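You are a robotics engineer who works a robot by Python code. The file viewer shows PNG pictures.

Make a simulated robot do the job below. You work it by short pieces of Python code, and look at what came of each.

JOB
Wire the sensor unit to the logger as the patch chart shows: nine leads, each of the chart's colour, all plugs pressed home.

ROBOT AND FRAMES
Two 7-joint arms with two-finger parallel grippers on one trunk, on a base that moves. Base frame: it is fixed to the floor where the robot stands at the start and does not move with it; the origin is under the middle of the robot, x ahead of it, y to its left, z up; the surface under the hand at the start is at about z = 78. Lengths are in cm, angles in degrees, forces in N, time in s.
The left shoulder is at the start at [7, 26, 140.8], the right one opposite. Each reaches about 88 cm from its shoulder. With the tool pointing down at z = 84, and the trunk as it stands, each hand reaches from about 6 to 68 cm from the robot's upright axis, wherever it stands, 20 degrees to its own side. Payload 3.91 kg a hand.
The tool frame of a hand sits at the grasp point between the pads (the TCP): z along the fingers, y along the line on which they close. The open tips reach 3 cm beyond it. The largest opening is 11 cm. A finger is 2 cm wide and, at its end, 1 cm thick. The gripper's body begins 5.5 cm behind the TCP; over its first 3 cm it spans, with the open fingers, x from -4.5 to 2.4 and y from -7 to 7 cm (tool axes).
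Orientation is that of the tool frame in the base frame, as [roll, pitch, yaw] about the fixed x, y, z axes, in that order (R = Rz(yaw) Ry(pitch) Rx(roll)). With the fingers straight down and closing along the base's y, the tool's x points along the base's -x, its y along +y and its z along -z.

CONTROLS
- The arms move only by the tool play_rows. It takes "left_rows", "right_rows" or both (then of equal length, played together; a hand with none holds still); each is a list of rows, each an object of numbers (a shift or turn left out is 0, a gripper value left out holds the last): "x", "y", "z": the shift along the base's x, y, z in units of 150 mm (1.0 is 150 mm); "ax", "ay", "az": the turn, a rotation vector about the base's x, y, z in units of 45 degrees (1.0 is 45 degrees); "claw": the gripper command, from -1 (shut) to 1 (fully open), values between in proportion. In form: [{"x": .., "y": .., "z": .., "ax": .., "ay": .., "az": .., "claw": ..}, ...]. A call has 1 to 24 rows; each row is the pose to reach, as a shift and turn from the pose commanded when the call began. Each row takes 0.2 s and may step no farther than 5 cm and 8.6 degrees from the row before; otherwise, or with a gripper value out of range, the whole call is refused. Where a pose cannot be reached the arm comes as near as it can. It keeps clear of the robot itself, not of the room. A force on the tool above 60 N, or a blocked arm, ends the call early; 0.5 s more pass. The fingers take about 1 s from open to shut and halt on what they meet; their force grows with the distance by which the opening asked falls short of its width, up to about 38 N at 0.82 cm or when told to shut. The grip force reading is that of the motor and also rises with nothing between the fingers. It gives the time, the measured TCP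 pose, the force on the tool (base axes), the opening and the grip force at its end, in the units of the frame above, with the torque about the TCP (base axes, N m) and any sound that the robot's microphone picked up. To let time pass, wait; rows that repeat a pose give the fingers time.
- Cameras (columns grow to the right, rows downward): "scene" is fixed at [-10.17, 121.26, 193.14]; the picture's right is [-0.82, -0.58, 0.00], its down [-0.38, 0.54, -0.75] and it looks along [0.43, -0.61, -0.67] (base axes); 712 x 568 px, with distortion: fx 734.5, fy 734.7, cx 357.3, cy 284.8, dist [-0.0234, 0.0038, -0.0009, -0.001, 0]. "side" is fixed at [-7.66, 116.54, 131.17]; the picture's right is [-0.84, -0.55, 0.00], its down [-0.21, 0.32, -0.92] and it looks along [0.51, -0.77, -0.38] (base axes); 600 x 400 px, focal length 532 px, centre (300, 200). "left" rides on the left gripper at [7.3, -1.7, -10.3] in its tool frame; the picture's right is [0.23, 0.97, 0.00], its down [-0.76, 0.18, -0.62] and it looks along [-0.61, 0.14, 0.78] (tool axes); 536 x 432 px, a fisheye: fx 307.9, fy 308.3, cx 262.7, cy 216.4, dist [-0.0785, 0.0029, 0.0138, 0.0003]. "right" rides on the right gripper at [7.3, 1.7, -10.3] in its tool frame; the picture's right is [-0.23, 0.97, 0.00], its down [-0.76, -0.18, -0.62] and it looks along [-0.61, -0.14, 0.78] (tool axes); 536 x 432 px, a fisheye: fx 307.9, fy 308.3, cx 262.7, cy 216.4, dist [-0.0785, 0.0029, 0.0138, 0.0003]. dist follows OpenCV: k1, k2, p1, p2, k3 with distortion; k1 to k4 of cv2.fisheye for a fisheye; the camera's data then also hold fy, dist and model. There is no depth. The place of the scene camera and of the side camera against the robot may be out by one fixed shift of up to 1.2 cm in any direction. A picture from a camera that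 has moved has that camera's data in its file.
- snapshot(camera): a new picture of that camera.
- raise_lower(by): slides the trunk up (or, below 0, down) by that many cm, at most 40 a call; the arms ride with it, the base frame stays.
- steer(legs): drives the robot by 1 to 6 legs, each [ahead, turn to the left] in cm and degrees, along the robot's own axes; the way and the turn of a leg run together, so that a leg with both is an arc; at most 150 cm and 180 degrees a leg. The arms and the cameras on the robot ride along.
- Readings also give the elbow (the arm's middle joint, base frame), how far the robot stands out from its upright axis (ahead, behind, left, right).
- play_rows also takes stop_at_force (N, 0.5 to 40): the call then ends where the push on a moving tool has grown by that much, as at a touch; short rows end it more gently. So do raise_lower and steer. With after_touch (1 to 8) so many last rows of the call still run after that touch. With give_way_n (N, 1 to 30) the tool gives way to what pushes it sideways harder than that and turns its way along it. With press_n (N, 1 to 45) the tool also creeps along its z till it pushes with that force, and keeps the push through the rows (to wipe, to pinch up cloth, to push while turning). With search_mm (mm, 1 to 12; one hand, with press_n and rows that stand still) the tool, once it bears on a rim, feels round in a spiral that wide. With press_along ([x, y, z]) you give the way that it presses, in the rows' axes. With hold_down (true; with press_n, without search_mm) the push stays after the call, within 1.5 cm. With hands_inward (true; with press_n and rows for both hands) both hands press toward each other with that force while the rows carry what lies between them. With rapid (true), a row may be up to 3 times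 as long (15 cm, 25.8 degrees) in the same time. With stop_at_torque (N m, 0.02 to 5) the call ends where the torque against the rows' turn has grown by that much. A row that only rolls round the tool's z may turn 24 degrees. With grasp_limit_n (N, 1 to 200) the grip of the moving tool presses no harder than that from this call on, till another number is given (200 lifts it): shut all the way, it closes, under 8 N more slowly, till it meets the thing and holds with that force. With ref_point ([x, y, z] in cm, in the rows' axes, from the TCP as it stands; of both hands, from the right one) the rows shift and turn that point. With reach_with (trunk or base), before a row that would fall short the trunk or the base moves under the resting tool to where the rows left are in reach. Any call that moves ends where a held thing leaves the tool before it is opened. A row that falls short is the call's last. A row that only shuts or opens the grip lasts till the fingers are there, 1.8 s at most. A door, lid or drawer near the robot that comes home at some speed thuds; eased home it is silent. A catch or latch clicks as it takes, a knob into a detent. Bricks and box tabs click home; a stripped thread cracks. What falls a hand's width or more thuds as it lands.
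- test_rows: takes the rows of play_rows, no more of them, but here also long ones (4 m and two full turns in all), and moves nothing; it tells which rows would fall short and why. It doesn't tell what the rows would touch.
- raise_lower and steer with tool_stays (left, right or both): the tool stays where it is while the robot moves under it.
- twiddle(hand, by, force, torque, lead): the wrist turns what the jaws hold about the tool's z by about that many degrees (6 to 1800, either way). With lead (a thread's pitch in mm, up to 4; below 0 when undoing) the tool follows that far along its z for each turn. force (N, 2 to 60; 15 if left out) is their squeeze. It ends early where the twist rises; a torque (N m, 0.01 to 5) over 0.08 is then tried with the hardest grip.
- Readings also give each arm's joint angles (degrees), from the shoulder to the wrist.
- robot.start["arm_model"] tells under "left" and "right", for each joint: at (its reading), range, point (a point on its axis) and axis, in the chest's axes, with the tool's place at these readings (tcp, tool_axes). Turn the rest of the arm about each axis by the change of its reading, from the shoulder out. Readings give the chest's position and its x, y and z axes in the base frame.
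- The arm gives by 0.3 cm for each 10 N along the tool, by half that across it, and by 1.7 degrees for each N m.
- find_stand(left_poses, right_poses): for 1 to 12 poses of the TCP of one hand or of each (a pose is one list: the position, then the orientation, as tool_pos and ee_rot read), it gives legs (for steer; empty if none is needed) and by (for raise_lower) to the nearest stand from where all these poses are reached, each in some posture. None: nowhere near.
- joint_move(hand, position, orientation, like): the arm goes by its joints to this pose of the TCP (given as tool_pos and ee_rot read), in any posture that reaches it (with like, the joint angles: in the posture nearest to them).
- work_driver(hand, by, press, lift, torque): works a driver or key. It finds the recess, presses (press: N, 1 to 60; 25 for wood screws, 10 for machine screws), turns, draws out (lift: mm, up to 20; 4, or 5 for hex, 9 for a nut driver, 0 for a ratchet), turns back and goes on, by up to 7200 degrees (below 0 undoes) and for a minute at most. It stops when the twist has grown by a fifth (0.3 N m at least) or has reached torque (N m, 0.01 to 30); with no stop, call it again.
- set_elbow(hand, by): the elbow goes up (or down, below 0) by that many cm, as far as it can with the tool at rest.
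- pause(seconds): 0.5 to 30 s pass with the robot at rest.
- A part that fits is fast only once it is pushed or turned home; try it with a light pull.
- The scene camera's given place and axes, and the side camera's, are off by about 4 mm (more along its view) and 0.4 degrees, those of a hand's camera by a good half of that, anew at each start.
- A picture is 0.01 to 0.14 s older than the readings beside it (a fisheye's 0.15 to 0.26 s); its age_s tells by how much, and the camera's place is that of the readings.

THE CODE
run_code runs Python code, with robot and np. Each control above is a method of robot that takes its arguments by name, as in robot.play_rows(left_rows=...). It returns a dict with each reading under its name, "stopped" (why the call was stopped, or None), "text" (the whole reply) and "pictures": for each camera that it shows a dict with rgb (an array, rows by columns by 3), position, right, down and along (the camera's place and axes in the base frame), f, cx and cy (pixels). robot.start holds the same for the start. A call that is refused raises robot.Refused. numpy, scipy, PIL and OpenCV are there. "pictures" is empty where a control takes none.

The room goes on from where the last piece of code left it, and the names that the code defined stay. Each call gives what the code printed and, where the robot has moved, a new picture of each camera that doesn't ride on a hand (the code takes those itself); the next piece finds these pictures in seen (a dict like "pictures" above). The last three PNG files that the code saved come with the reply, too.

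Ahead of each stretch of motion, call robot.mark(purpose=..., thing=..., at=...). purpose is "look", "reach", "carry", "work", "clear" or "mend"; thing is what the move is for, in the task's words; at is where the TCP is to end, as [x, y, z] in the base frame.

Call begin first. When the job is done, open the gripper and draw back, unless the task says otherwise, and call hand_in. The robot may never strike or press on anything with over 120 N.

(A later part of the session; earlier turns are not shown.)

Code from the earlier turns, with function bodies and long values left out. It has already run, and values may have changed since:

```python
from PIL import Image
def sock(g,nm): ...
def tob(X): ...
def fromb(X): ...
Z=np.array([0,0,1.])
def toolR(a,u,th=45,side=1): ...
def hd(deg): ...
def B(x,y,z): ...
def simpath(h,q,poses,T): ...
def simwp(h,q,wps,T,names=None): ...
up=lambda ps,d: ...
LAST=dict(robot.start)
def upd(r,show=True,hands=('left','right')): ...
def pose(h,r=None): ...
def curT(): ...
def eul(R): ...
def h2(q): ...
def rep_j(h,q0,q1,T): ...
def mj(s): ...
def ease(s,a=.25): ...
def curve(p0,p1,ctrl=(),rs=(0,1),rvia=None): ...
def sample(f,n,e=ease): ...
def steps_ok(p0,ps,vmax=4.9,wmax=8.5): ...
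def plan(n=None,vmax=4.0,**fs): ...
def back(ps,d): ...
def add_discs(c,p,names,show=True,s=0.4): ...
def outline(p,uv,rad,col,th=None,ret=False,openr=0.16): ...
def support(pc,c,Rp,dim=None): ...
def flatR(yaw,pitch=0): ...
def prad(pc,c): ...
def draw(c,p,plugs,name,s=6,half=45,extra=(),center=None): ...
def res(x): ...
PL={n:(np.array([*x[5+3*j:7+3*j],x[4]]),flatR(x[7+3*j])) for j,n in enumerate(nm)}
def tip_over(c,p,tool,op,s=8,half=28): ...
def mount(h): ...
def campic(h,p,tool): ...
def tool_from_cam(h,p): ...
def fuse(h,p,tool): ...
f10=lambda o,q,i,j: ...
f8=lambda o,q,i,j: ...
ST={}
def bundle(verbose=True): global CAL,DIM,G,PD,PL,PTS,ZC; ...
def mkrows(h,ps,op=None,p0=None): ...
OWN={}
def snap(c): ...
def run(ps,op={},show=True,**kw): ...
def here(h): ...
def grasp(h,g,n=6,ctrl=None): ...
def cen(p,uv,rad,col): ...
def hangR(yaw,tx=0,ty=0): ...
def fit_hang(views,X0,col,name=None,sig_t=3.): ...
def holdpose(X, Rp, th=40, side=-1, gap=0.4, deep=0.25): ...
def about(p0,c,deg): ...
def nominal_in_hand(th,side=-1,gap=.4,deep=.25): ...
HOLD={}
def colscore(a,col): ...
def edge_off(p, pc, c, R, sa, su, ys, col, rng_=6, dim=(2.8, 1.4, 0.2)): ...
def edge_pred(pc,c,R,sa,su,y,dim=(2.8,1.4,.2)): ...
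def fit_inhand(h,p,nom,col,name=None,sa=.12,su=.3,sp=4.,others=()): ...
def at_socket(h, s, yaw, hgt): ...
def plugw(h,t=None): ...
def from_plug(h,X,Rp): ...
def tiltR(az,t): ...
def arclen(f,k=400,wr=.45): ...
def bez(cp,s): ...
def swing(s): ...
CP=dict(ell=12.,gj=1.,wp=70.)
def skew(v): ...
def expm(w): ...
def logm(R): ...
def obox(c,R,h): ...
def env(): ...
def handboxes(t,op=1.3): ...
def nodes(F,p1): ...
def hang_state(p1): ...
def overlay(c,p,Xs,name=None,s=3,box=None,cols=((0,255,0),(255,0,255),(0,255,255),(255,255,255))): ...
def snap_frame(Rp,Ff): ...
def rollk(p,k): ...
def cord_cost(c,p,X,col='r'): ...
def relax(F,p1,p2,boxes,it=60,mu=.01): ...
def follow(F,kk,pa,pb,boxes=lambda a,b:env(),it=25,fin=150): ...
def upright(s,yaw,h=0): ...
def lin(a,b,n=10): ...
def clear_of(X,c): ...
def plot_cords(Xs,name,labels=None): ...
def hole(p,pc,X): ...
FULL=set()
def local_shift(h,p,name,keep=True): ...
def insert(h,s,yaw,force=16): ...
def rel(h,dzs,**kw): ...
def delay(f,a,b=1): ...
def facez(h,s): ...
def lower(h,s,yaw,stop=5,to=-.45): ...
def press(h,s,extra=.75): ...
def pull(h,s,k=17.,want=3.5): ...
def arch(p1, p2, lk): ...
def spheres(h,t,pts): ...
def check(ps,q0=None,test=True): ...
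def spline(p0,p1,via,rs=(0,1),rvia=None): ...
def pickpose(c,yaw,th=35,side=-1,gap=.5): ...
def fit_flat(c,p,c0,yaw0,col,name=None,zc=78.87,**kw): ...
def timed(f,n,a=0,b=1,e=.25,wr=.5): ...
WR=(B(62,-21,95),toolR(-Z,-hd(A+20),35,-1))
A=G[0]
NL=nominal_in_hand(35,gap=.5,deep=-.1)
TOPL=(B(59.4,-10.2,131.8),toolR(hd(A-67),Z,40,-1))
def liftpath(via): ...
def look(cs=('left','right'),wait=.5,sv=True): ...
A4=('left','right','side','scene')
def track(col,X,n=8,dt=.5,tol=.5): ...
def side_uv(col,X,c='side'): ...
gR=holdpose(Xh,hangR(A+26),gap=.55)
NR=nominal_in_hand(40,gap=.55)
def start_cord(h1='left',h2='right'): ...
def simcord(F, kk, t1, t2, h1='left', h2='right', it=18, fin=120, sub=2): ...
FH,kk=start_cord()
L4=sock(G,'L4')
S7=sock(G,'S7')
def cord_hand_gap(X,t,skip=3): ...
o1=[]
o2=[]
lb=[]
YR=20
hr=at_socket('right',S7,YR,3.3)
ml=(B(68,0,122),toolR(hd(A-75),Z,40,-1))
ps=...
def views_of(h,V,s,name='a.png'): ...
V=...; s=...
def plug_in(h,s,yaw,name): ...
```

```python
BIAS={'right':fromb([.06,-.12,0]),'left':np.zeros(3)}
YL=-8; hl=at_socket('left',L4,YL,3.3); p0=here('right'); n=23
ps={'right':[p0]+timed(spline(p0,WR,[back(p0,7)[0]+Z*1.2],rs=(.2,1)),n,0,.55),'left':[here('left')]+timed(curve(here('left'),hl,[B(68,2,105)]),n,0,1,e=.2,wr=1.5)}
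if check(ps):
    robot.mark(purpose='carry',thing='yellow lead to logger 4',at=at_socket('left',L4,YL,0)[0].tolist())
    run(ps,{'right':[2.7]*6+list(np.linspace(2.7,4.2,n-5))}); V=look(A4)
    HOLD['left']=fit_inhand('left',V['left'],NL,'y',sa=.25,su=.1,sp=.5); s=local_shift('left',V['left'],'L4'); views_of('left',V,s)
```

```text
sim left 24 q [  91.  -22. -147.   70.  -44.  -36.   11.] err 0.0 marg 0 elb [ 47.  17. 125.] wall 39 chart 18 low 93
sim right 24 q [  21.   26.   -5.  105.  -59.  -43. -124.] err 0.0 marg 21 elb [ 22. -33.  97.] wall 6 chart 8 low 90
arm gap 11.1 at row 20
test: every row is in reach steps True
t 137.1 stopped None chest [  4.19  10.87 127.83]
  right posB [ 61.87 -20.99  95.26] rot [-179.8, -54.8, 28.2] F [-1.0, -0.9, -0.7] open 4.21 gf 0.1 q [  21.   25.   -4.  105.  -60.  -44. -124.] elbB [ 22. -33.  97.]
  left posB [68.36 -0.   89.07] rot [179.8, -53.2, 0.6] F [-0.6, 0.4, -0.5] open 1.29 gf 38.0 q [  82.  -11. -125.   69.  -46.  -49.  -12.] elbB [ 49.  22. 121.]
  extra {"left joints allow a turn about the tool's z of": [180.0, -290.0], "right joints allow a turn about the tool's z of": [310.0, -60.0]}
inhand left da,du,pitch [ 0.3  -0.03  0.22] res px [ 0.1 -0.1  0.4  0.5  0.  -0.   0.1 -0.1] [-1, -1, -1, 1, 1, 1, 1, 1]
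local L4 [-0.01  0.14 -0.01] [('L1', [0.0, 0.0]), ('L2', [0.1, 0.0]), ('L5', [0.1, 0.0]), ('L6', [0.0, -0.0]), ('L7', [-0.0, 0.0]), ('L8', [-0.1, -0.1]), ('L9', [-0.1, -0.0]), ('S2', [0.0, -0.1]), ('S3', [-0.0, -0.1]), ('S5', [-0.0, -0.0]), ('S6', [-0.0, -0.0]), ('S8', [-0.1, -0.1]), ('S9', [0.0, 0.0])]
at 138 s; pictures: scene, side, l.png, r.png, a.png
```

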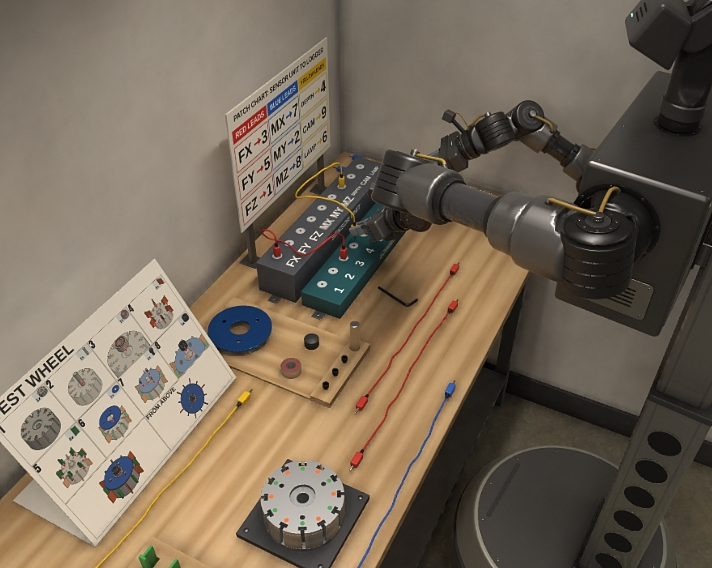

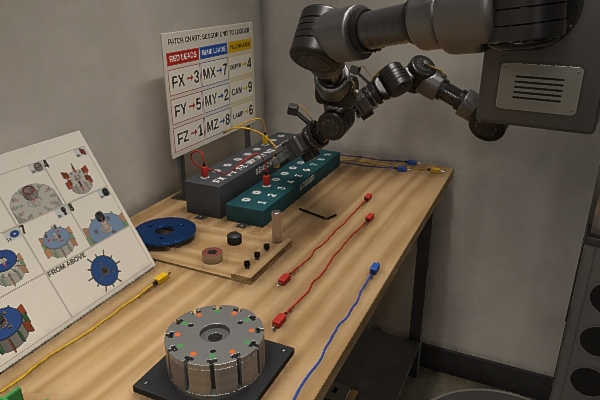

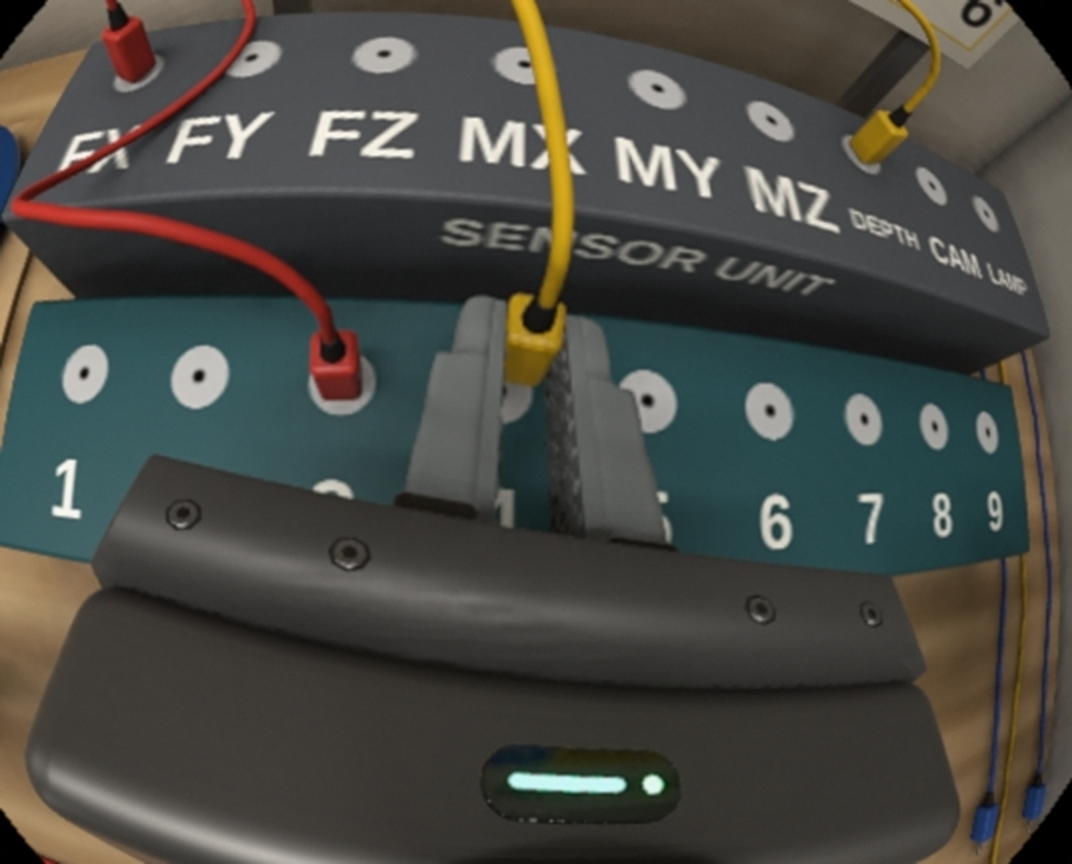

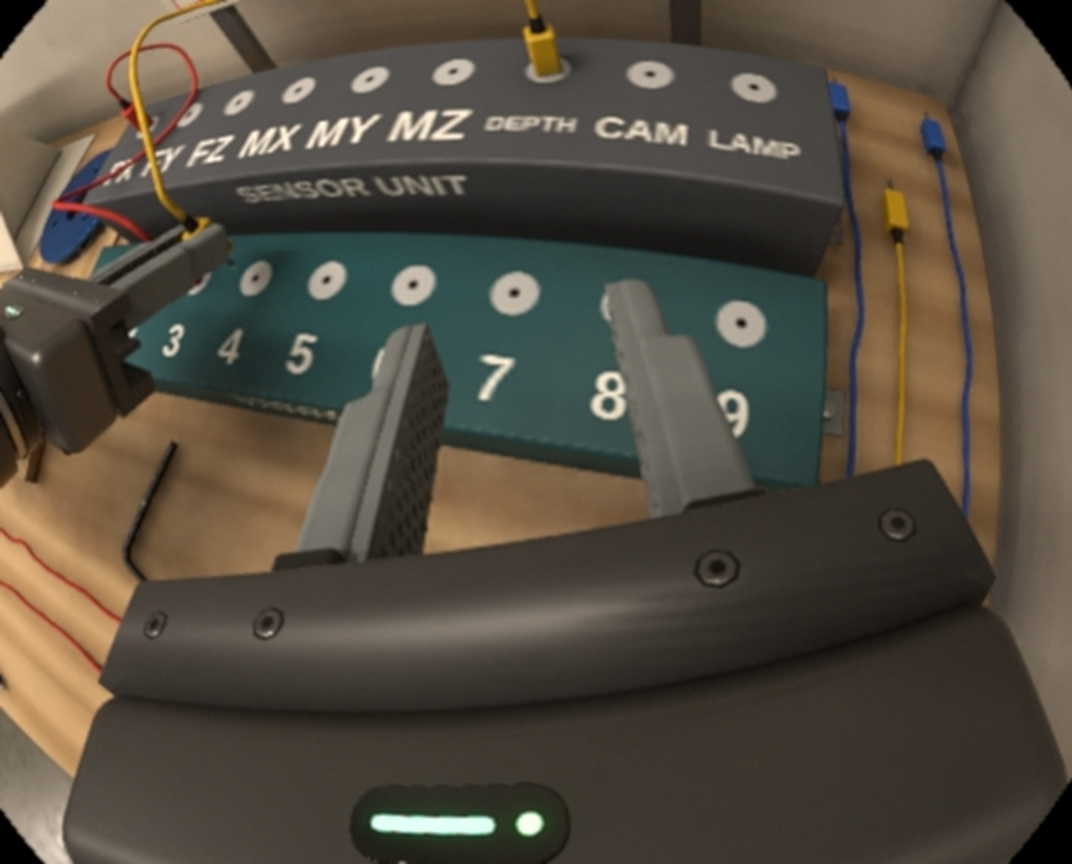

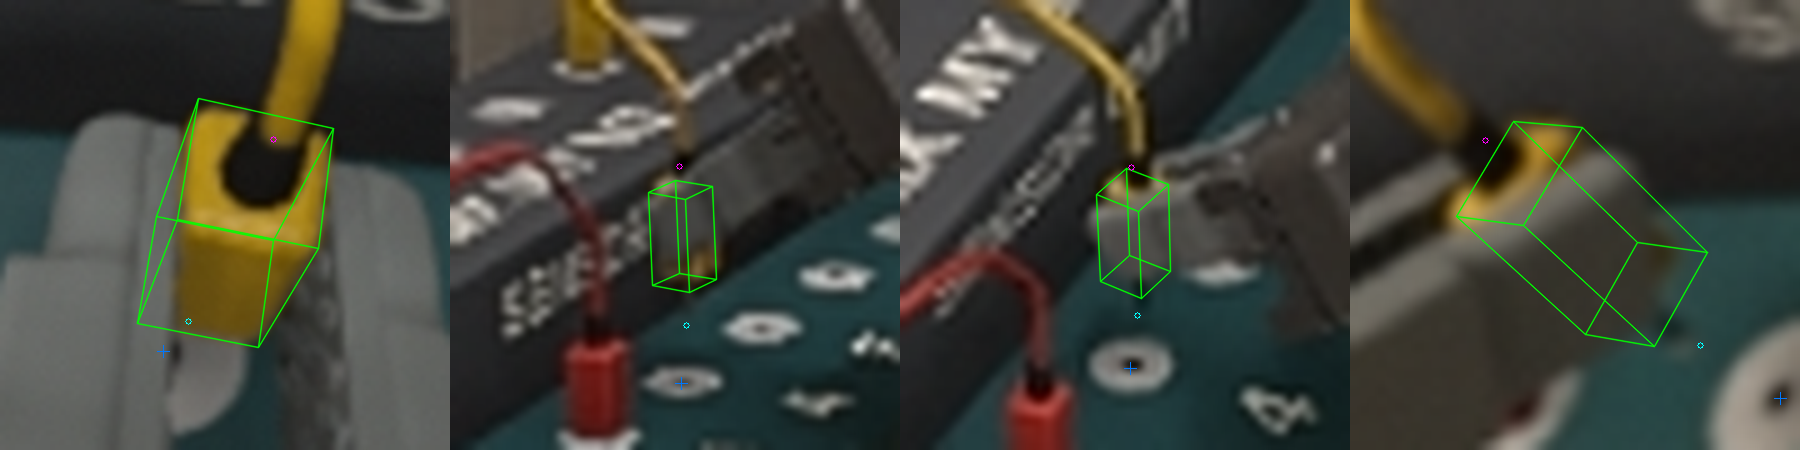

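```python
ims=[]
for nm,c,col,y0 in(('S7','right','y',20),('S7','left','y',20),('S1','left','r',-30),('L3','left','r',5)):
    X,Rp=upright(sock(G,nm),y0,-.1); ims.append(draw(c,V[c],[(X,Rp)],None,8,26))
Image.fromarray(np.hstack(ims)).save('a.png')
ir=upright(S7,20); F=FH
F,X=simcord(FH,kk,timed(curve(TOPL,ml),10),timed(curve(gR,at_socket('right',S7,20,0),[B(62,-10,95),B(78,-16,97)]),10))
for t in timed(curve(ml,hl,[B(68,2,105)]),22,wr=1.5): F=relax(F,plugw('left',t),rollk(ir,kk),env(),40)
outs=[]
for dl in(0,-40,-80,-120):
    F=relax(F,plugw('left',t),rollk(upright(S7,20+dl),kk),env(),300); outs.append(nodes(F,plugw('left',t)))
overlay('side',V['side'],outs,'b.png',7,(180,100,330,200)); overlay('scene',V['scene'],outs,'c.png',7,(250,150,400,280))
```

```text
at 138 s; pictures: a.png, b.png, c.png
```

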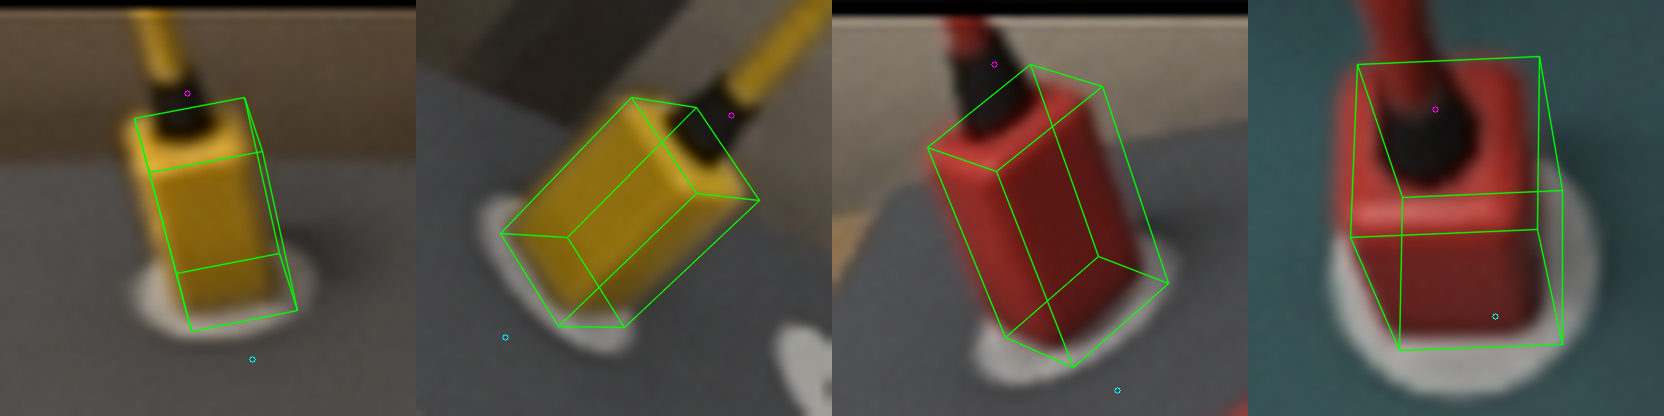

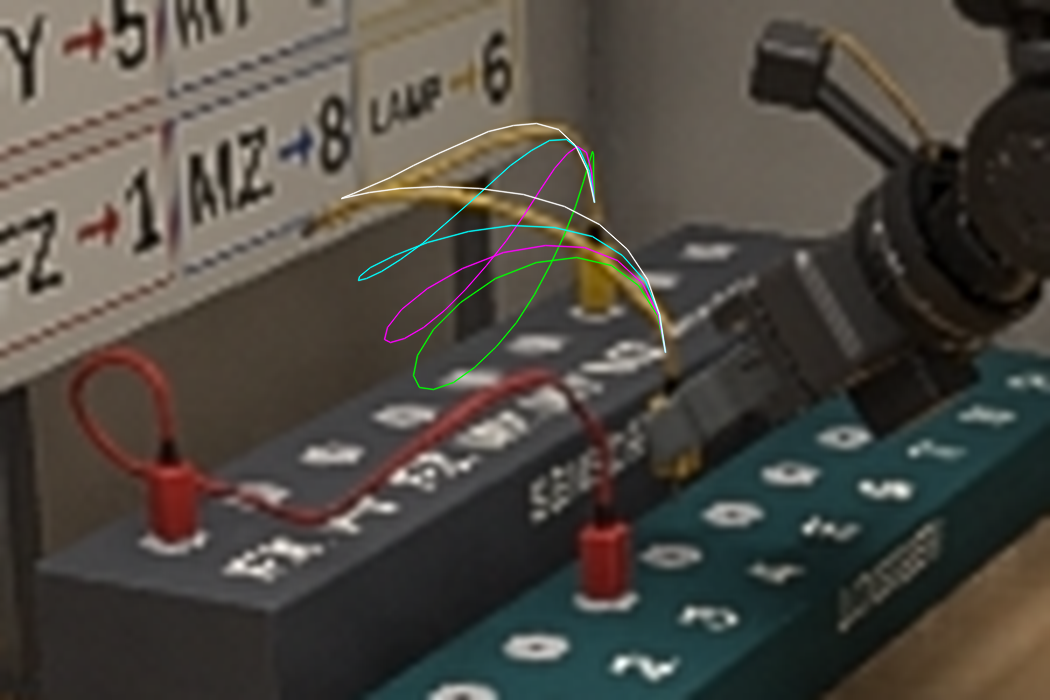

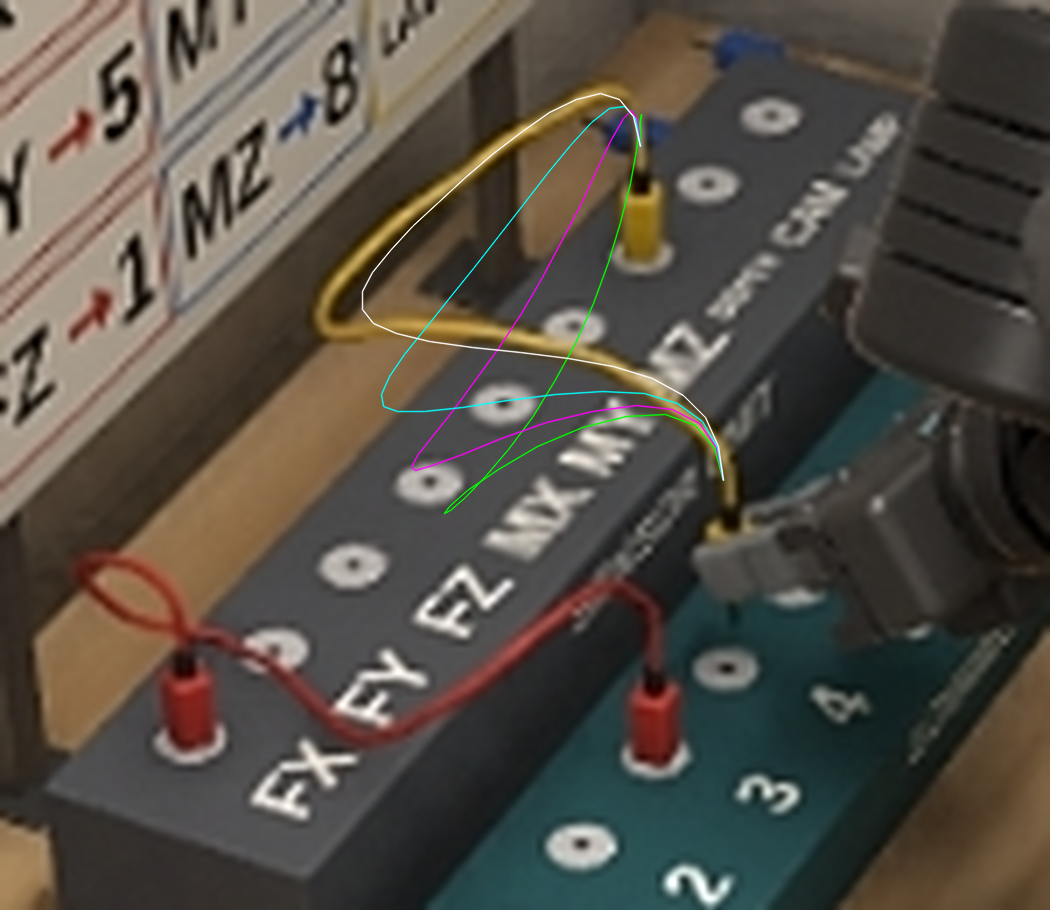

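```python
pl4=plugw('left',t); Fr=relax(F,pl4,rollk(upright(S7,20-60),kk),env(),200); RES={}
for ell in(10,12,14,17):
    for gj in(.5,.8,1.3,2.5):
        CP.update(ell=ell,gj=gj); F2=relax(Fr,pl4,rollk(upright(S7,-10),kk),env(),100); F2=relax(F2,pl4,rollk(upright(S7,20),kk),env(),400); X=nodes(F2,pl4)
        RES[ell,gj]=(sum(np.minimum(cord_cost(c,V[c],X,'y'),4).mean() for c in('side','scene','left','right')),X); print(ell,gj,round(RES[ell,gj][0],2),end=' | ')
    print()
ks=sorted(RES,key=lambda k:RES[k][0])[:4]; print(ks); outs=[RES[k][1] for k in ks]
overlay('side',V['side'],outs,'b.png',7,(180,100,330,200)); overlay('scene',V['scene'],outs,'c.png',7,(250,150,400,280))
```

```text
10 0.5 8.71 | 10 0.8 6.76 | 10 1.3 6.14 | 10 2.5 7.46 | 
12 0.5 8.54 | 12 0.8 8.7 | 12 1.3 8.63 | 12 2.5 5.94 | 
14 0.5 8.53 | 14 0.8 8.68 | 14 1.3 8.67 | 14 2.5 10.17 | 
17 0.5 8.53 | 17 0.8 8.67 | 17 1.3 8.65 | 17 2.5 8.98 | 
[(12, 2.5), (10, 1.3), (10, 0.8), (10, 2.5)]
at 138 s; pictures: b.png, c.png
```

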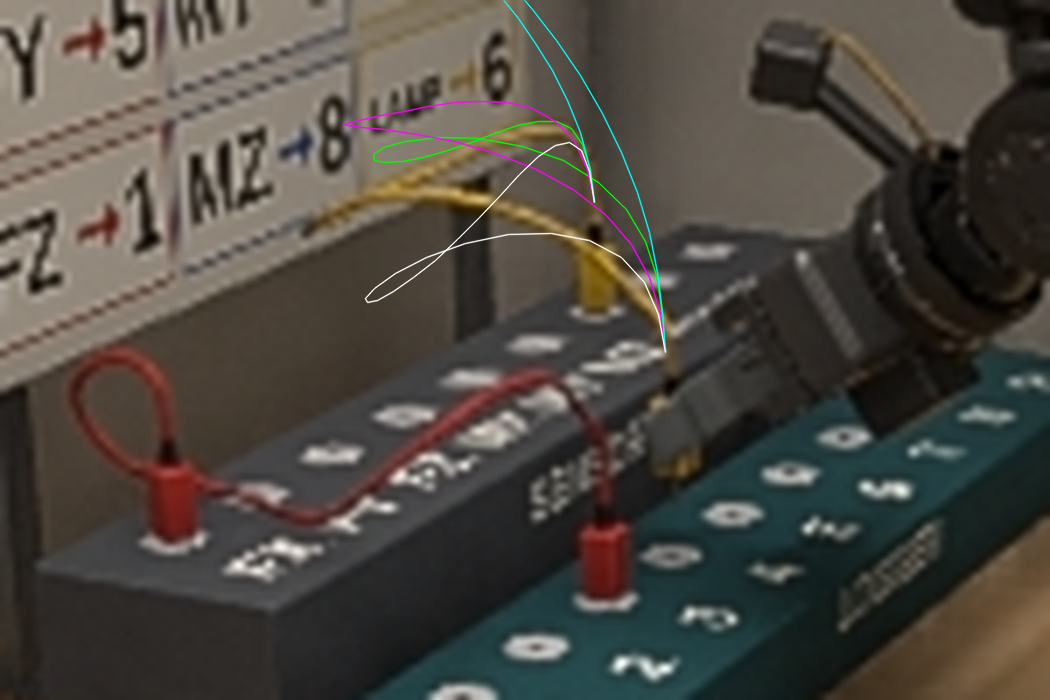

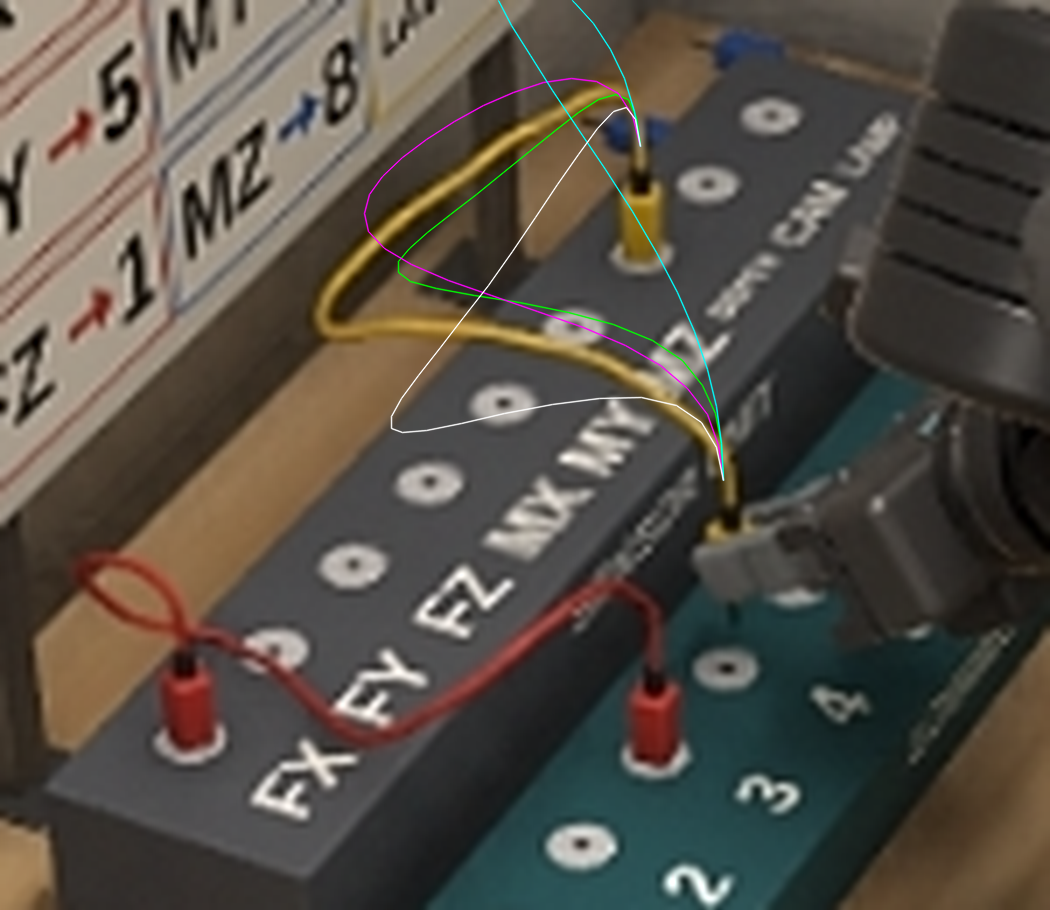

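```python
RES={}
for ell in(6.5,7.5,8.5,9.3):
    for gj in(.15,.3,.6,1,1.5):
        CP.update(ell=ell,gj=gj); F2=relax(Fr,pl4,rollk(upright(S7,-10),kk),env(),100); F2=relax(F2,pl4,rollk(upright(S7,20),kk),env(),400); X=nodes(F2,pl4)
        RES[ell,gj]=(sum(np.minimum(cord_cost(c,V[c],X,'y'),4).mean() for c in('side','scene','left','right')),X); print(ell,gj,round(RES[ell,gj][0],2),end=' | ')
    print()
ks=sorted(RES,key=lambda k:RES[k][0])[:4]; print(ks); outs=[RES[k][1] for k in ks]
overlay('side',V['side'],outs,'b.png',7,(180,100,330,200)); overlay('scene',V['scene'],outs,'c.png',7,(250,150,400,280))
def pull(h,s,k=15.,want=3.5):
    F=LAST[h+'_contact_force'][2]; d=(F+want)/k
    r=rel(h,[d*.55,d,d,d]); print('pull: face',facez(h,s),'F',r.get(h+'_mean force'),r[h+'_contact_force'],'heard',r.get('heard')); return r
robot.mark(purpose='work',thing='yellow plug into logger 4',at=at_socket('left',s,YL,0)[0].tolist())
plug_in('left',s,YL,'L4')
```

```text
6.5 0.15 9.19 | 6.5 0.3 9.61 | 6.5 0.6 10.43 | 6.5 1 10.72 | 6.5 1.5 10.82 | 
7.5 0.15 8.67 | 7.5 0.3 9.36 | 7.5 0.6 9.99 | 7.5 1 10.48 | 7.5 1.5 10.63 | 
8.5 0.15 6.23 | 8.5 0.3 6.16 | 8.5 0.6 6.4 | 8.5 1 7.76 | 8.5 1.5 9.95 | 
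9.3 0.15 6.09 | 9.3 0.3 6.06 | 9.3 0.6 5.98 | 9.3 1 5.31 | 9.3 1.5 6.68 | 
[(9.3, 1), (9.3, 0.6), (9.3, 0.3), (9.3, 0.15)]
lower: face [ 0.03 -0.19  0.28] F [2.5, -1.9, -4.0] heard None | stopped in row 7 (left hand): the force on the tool changed by as much as was asked; the commanded pose now lies on the row's line, as far along as the tool got
press: face [ 0.1  -0.12 -0.15] F [2.0, 0.2, 13.6] heard snap | None
pull: face [ 0.03 -0.17  0.03] F [3.18, -3.46, -8.26] [3.4, -3.3, -7.2] heard None
held
at 142 s; pictures: scene, side, b.png, c.png
```

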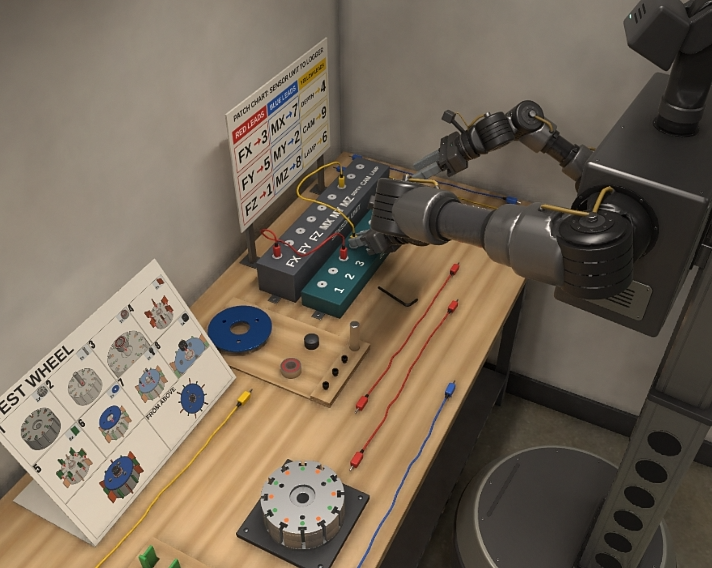

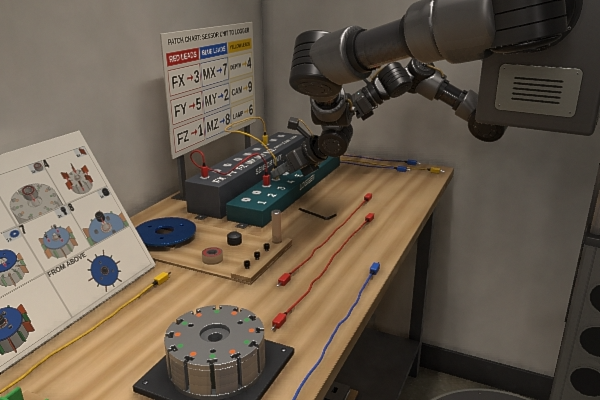

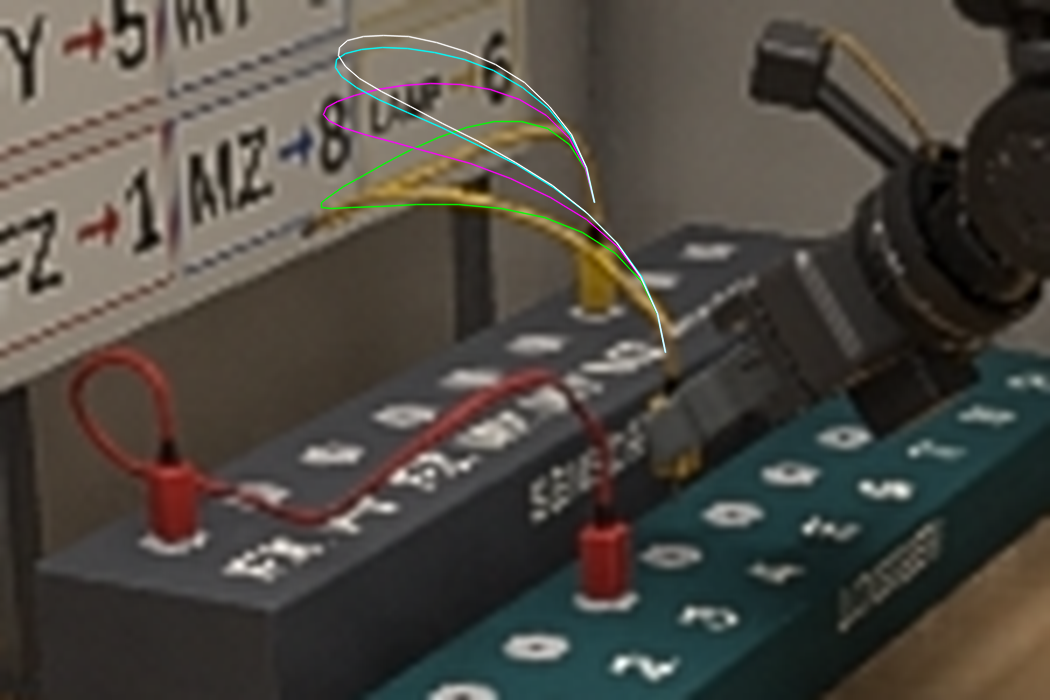

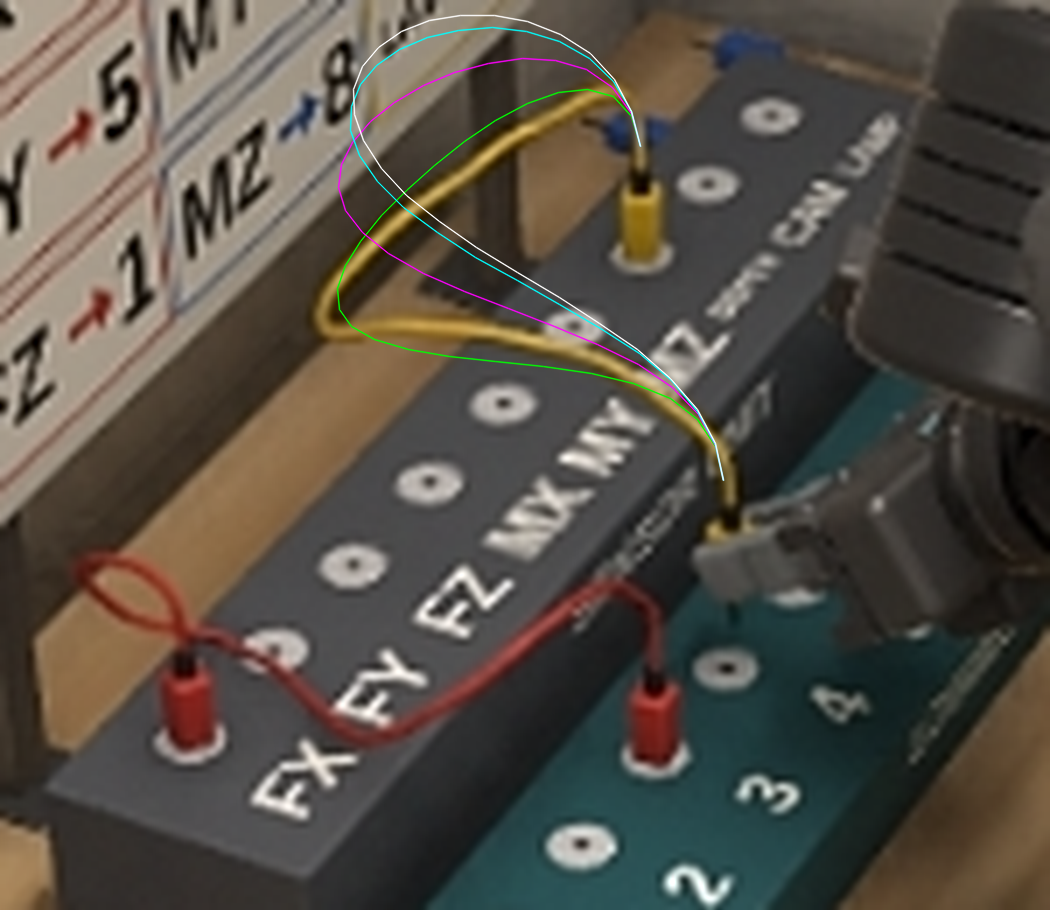

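```python
CP.update(ell=9.2,gj=1.,wp=15)
r=rel('left',[-.35,-.7,-.7]); print(facez('left',s),r['left_contact_force'],r.get('heard'))
```

```text
[ 0.03 -0.07 -0.21] [1.3, -2.4, 6.6] None
at 143 s; pictures: scene, side
```

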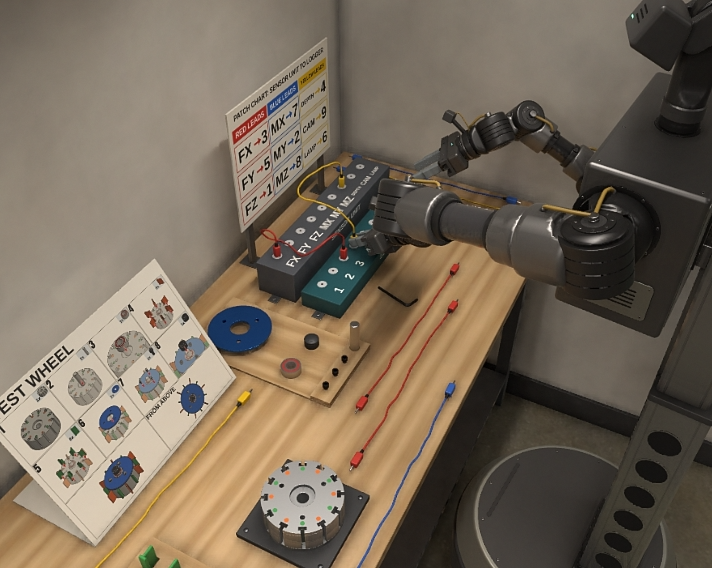

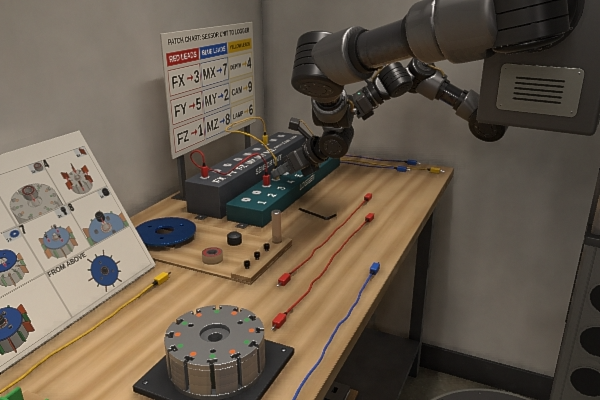

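```python
def relaxed(h):
    p=pose(h); OWN[h]=(p[0]-Z*LAST[h+'_contact_force'][2]/20.,p[1]); return p
def pull(h,s,k=None,want=3.):
    k=k or (15.5 if s[0]>77.5 else 19.); F=LAST[h+'_contact_force'][2]; d=(F+want)/k
    r=rel(h,[d*.55,d,d,d]); print('pull: face',facez(h,s),'F',r.get(h+'_mean force'),r[h+'_contact_force'],'heard',r.get('heard')); return r
cc,yw=PL['r1a'][0],ST['pr1a'][2]; g=pickpose(cc,yw); pre=back(g,6.)
p0=relaxed('left'); n=22
ps={'left':[p0,p0]+timed(spline(p0,pre,[back(p0,6)[0]+Z*1.5,B(55,0,92)],rs=(.12,1)),n,e=.2,wr=.8)}
if check(ps):
    robot.mark(purpose='reach',thing='red lead',at=g[0].tolist())
    run(ps,{'left':[None]+[2.7]*6+list(np.linspace(2.7,3.2,n-5))}); V=look(A4)
    cc,yw=fit_flat('left',V['left'],cc,yw,'r','a.png',zc=78.8); print(tob(PL['r1a'][0]))
```

```text
sim left 24 q [ 48.   8. -67.  91. -65. -30.  60.] err 0.0 marg 0 elb [ 43.  36. 103.] wall 39 chart 20 low 88
arm gap 10.0 at row 8
test: every row is in reach steps True
t 148.0 stopped None chest [  4.3   10.78 127.68]
  left posB [47.37 -2.5  86.33] rot [-179.6, 35.6, 97.1] F [-0.1, 0.2, 0.0] open 3.15 gf 0.0 q [ 58.  11. -83.  93. -53. -23.  67.] elbB [ 46.  36. 108.]
  extra {"left joints allow a turn about the tool's z of": [270.0, -120.0]}
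flat [47.44 -7.95 78.8 ] yawB -91.8 res 1.04
[47.3  -7.57 78.85]
at 148 s; pictures: scene, side, l.png, r.png, a.png
```

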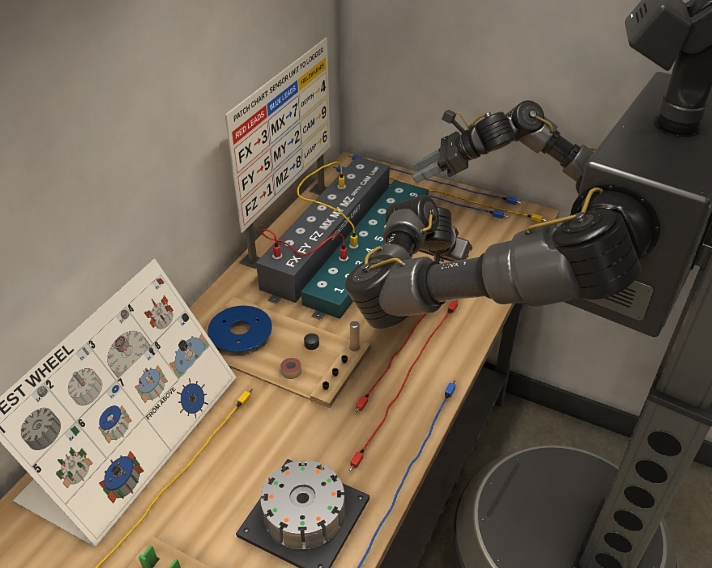

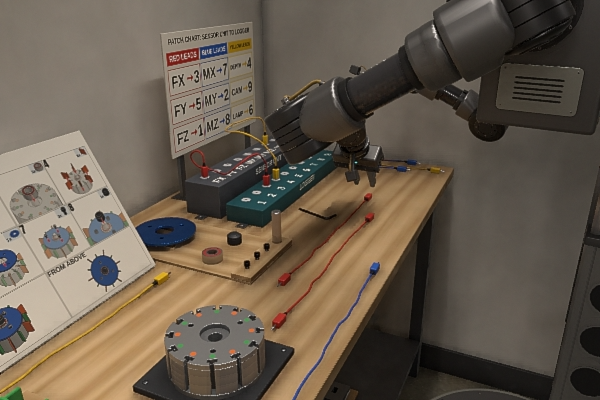

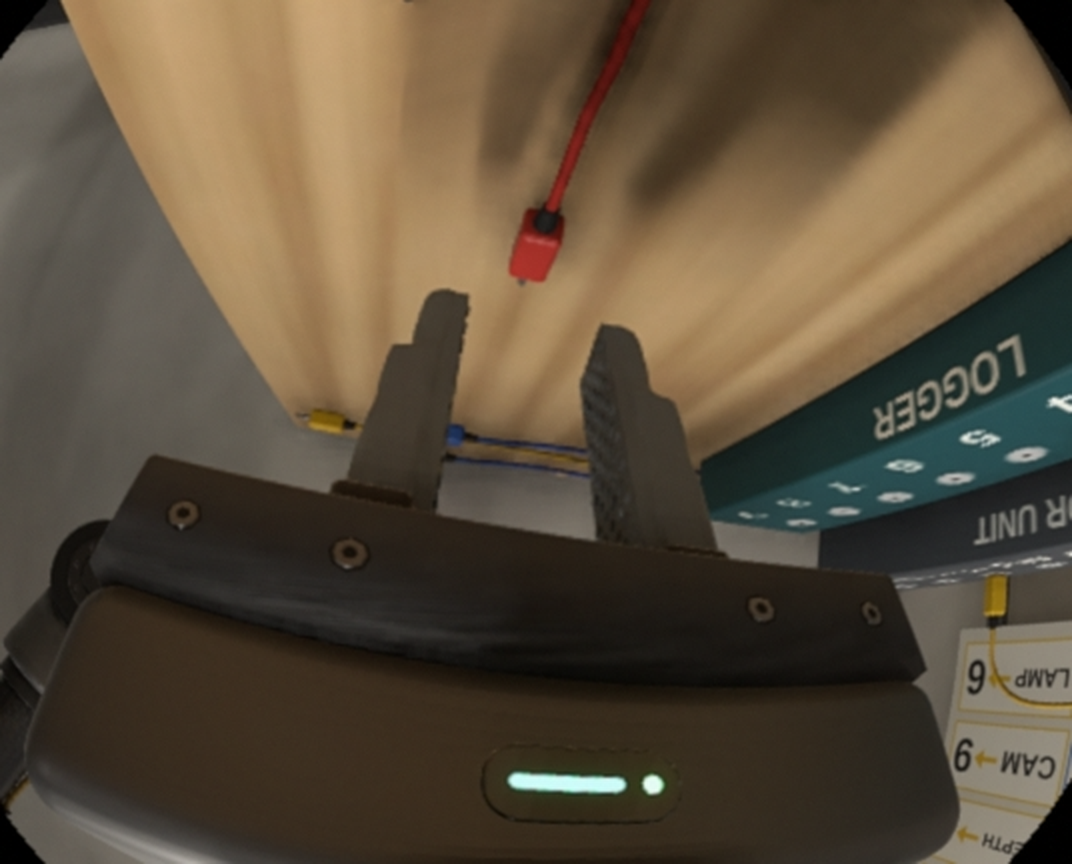

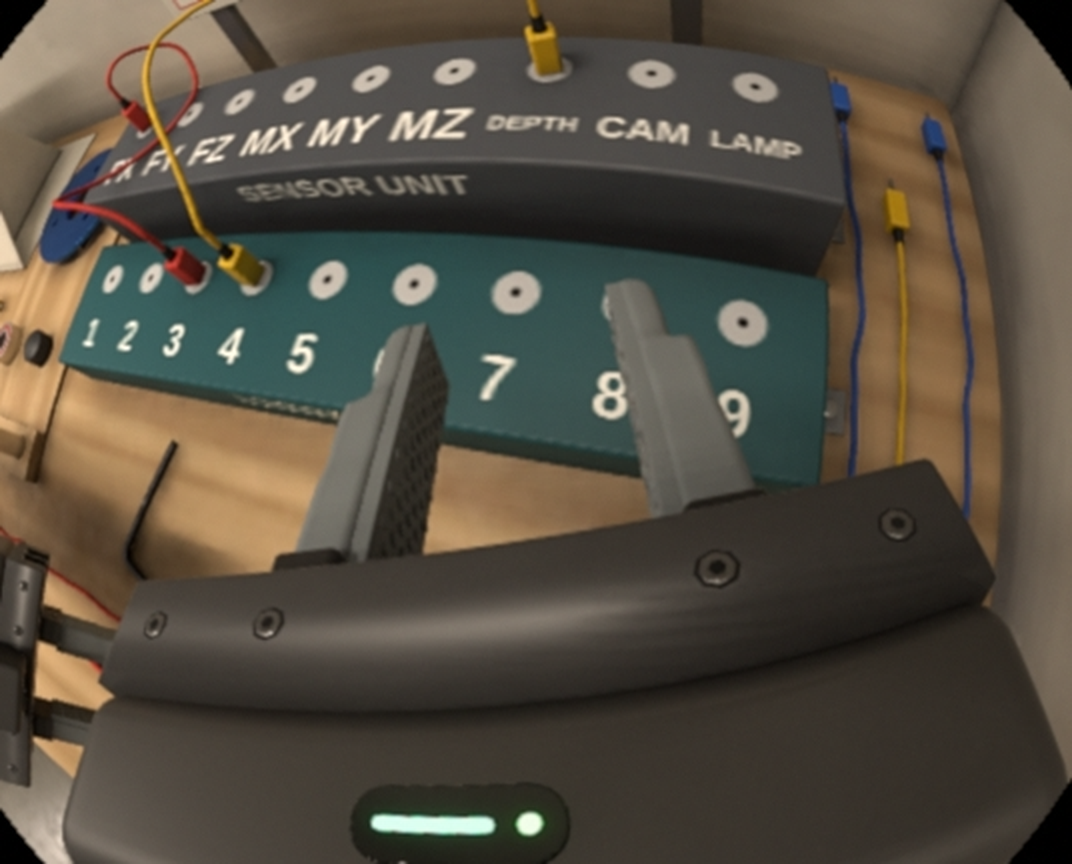

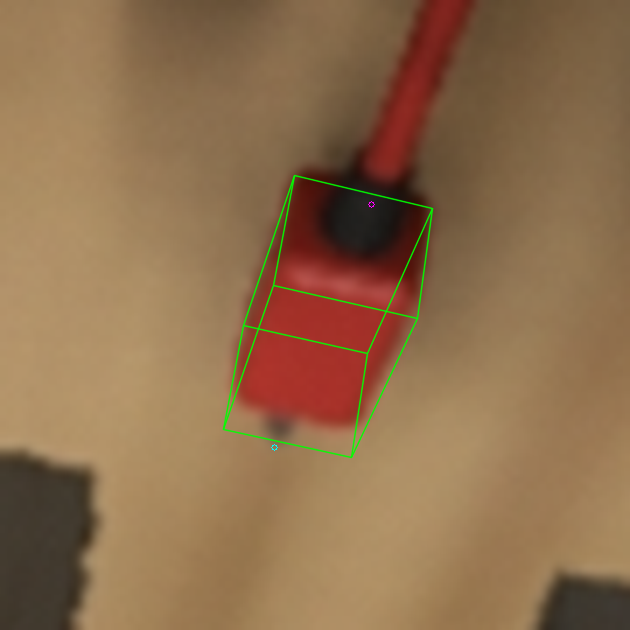

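```python
cc,yw=fit_flat('left',V['left'],cc,yw,'r','a.png',zc=78.8,openr=.06)
```

```text
flat [47.42 -7.6  78.8 ] yawB -91.6 res 0.28
at 148 s; pictures: a.png
```

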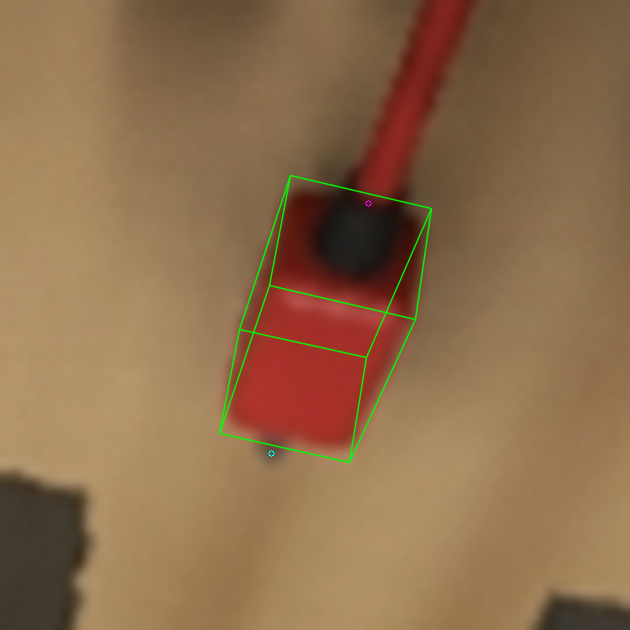

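```python
g=pickpose(cc,yw,gap=.45); NL=nominal_in_hand(35,gap=.45,deep=-.1); grasp('left',g)
def lift1(h,top,via,n=22):
    f=arclen(spline(here(h),top,via),200,.15); return {h:[f(ease(k/n,.3)*.6+.4*mj(k/n)) for k in range(1,n+1)]}
top1=(B(46,4,131.8),toolR(hd(A-92),Z,40,-1))
ps=lift1('left',top1,[B(47,-2,100),B(46.3,3,120)])
def settle(col,X,nmax=14):
    out=[]
    for i in range(nmax):
        upd(robot.pause(seconds=(.5,.9,.7)[i%3]),False); OWN.clear(); out.append(side_uv(col,X)); print(LAST['clock'],out[-1].round(1),end=' ')
        if len(out)>2 and np.ptp(np.array(out[-3:]),axis=0).max()<1.1: break
    print()
if LAST['left_opening']>1.1 and check(ps):
    robot.mark(purpose='carry',thing='red lead',at=TOPL[0].tolist())
    run(ps,show=False)
    HANG=B(57.5,-5.6,86.8); gR=holdpose(HANG,hangR(A+26),gap=.5); preR=back(gR,5.)
    n=22; f=curve(here('left'),TOPL)
    ps={'left':[f(mj(min(1,k/17))) for k in range(1,n+1)],'right':timed(spline(here('right'),preR,[B(54,-15,94)]),n,.45)}
    if check(ps):
        run(ps); settle('r',HANG); V=look(A4,0)
        Xh,yh,tl=fit_hang([('right',V['right']),('side',V['side']),('scene',V['scene'])],HANG,'r','a.png')
```

```text
t 150.7 stopped None chest [  4.32  10.76 127.65]
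  left posB [47.42 -6.11 81.12] rot [-179.9, 34.7, 96.8] F [-0.3, 0.8, -0.6] open 1.3 gf 38.1 q [ 55.   4. -87.  80. -46. -21.  60.] elbB [ 45.  32. 106.]
  extra {'left_mean force': [-0.11, 0.22, 0.26], 'right_mean force': [0.03, 0.46, -0.04], "left joints allow a turn about the tool's z of": [270.0, -150.0]}
sim left 22 q [104.  17. -54. 112. -82.  17. 112.] err 0.0 marg 2 elb [ 50.  40. 139.] wall 37 chart 34 low 83
arm gap 12.4 at row 7
test: every row is in reach steps True
sim left 22 q [115.  -3. -78.  70. -69.   8. 112.] err 0.0 marg 13 elb [ 47.  27. 144.] wall 33 chart 27 low 129
sim right 22 q [  12.   18.  -14.  122.  -65.  -58. -116.] err 0.0 marg 16 elb [ 18. -28.  93.] wall 6 chart 27 low 87
arm gap 22.1 at row 14
test: every row is in reach steps True
t 161.0 stopped None chest [  4.24  10.73 127.57]
  left posB [ 59.23 -10.31 131.75] rot [-179.9, 40.1, 121.4] F [-0.8, 0.8, -0.5] open 1.3 gf 37.5 q [115.  -3. -78.  70. -69.   7. 112.] elbB [ 47.  27. 144.]
  right posB [52.36 -7.81 91.61] rot [-179.9, -50.1, 34.3] F [-0.1, -0.4, 0.5] open 4.21 gf 0.0 q [  12.   18.  -14.  121.  -63.  -58. -118.] elbB [ 18. -28.  93.]
  extra {"left joints allow a turn about the tool's z of": [330.0, -70.0], "right joints allow a turn about the tool's z of": [300.0, -60.0]}
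161.7 [3.5 2.4] 163.1 [2.3 1.4] 164.3 [1.8 0.7] 165.2 [1.7 0.4] 
hang [56.8  -4.8  87.04] yawB 24.8 tilt [1.79 1.02] off [-0.    0.    0.02  0.04 -0.07 -0.03] cost 8.5
at 165 s; pictures: scene, side, l.png, r.png, a.png
```

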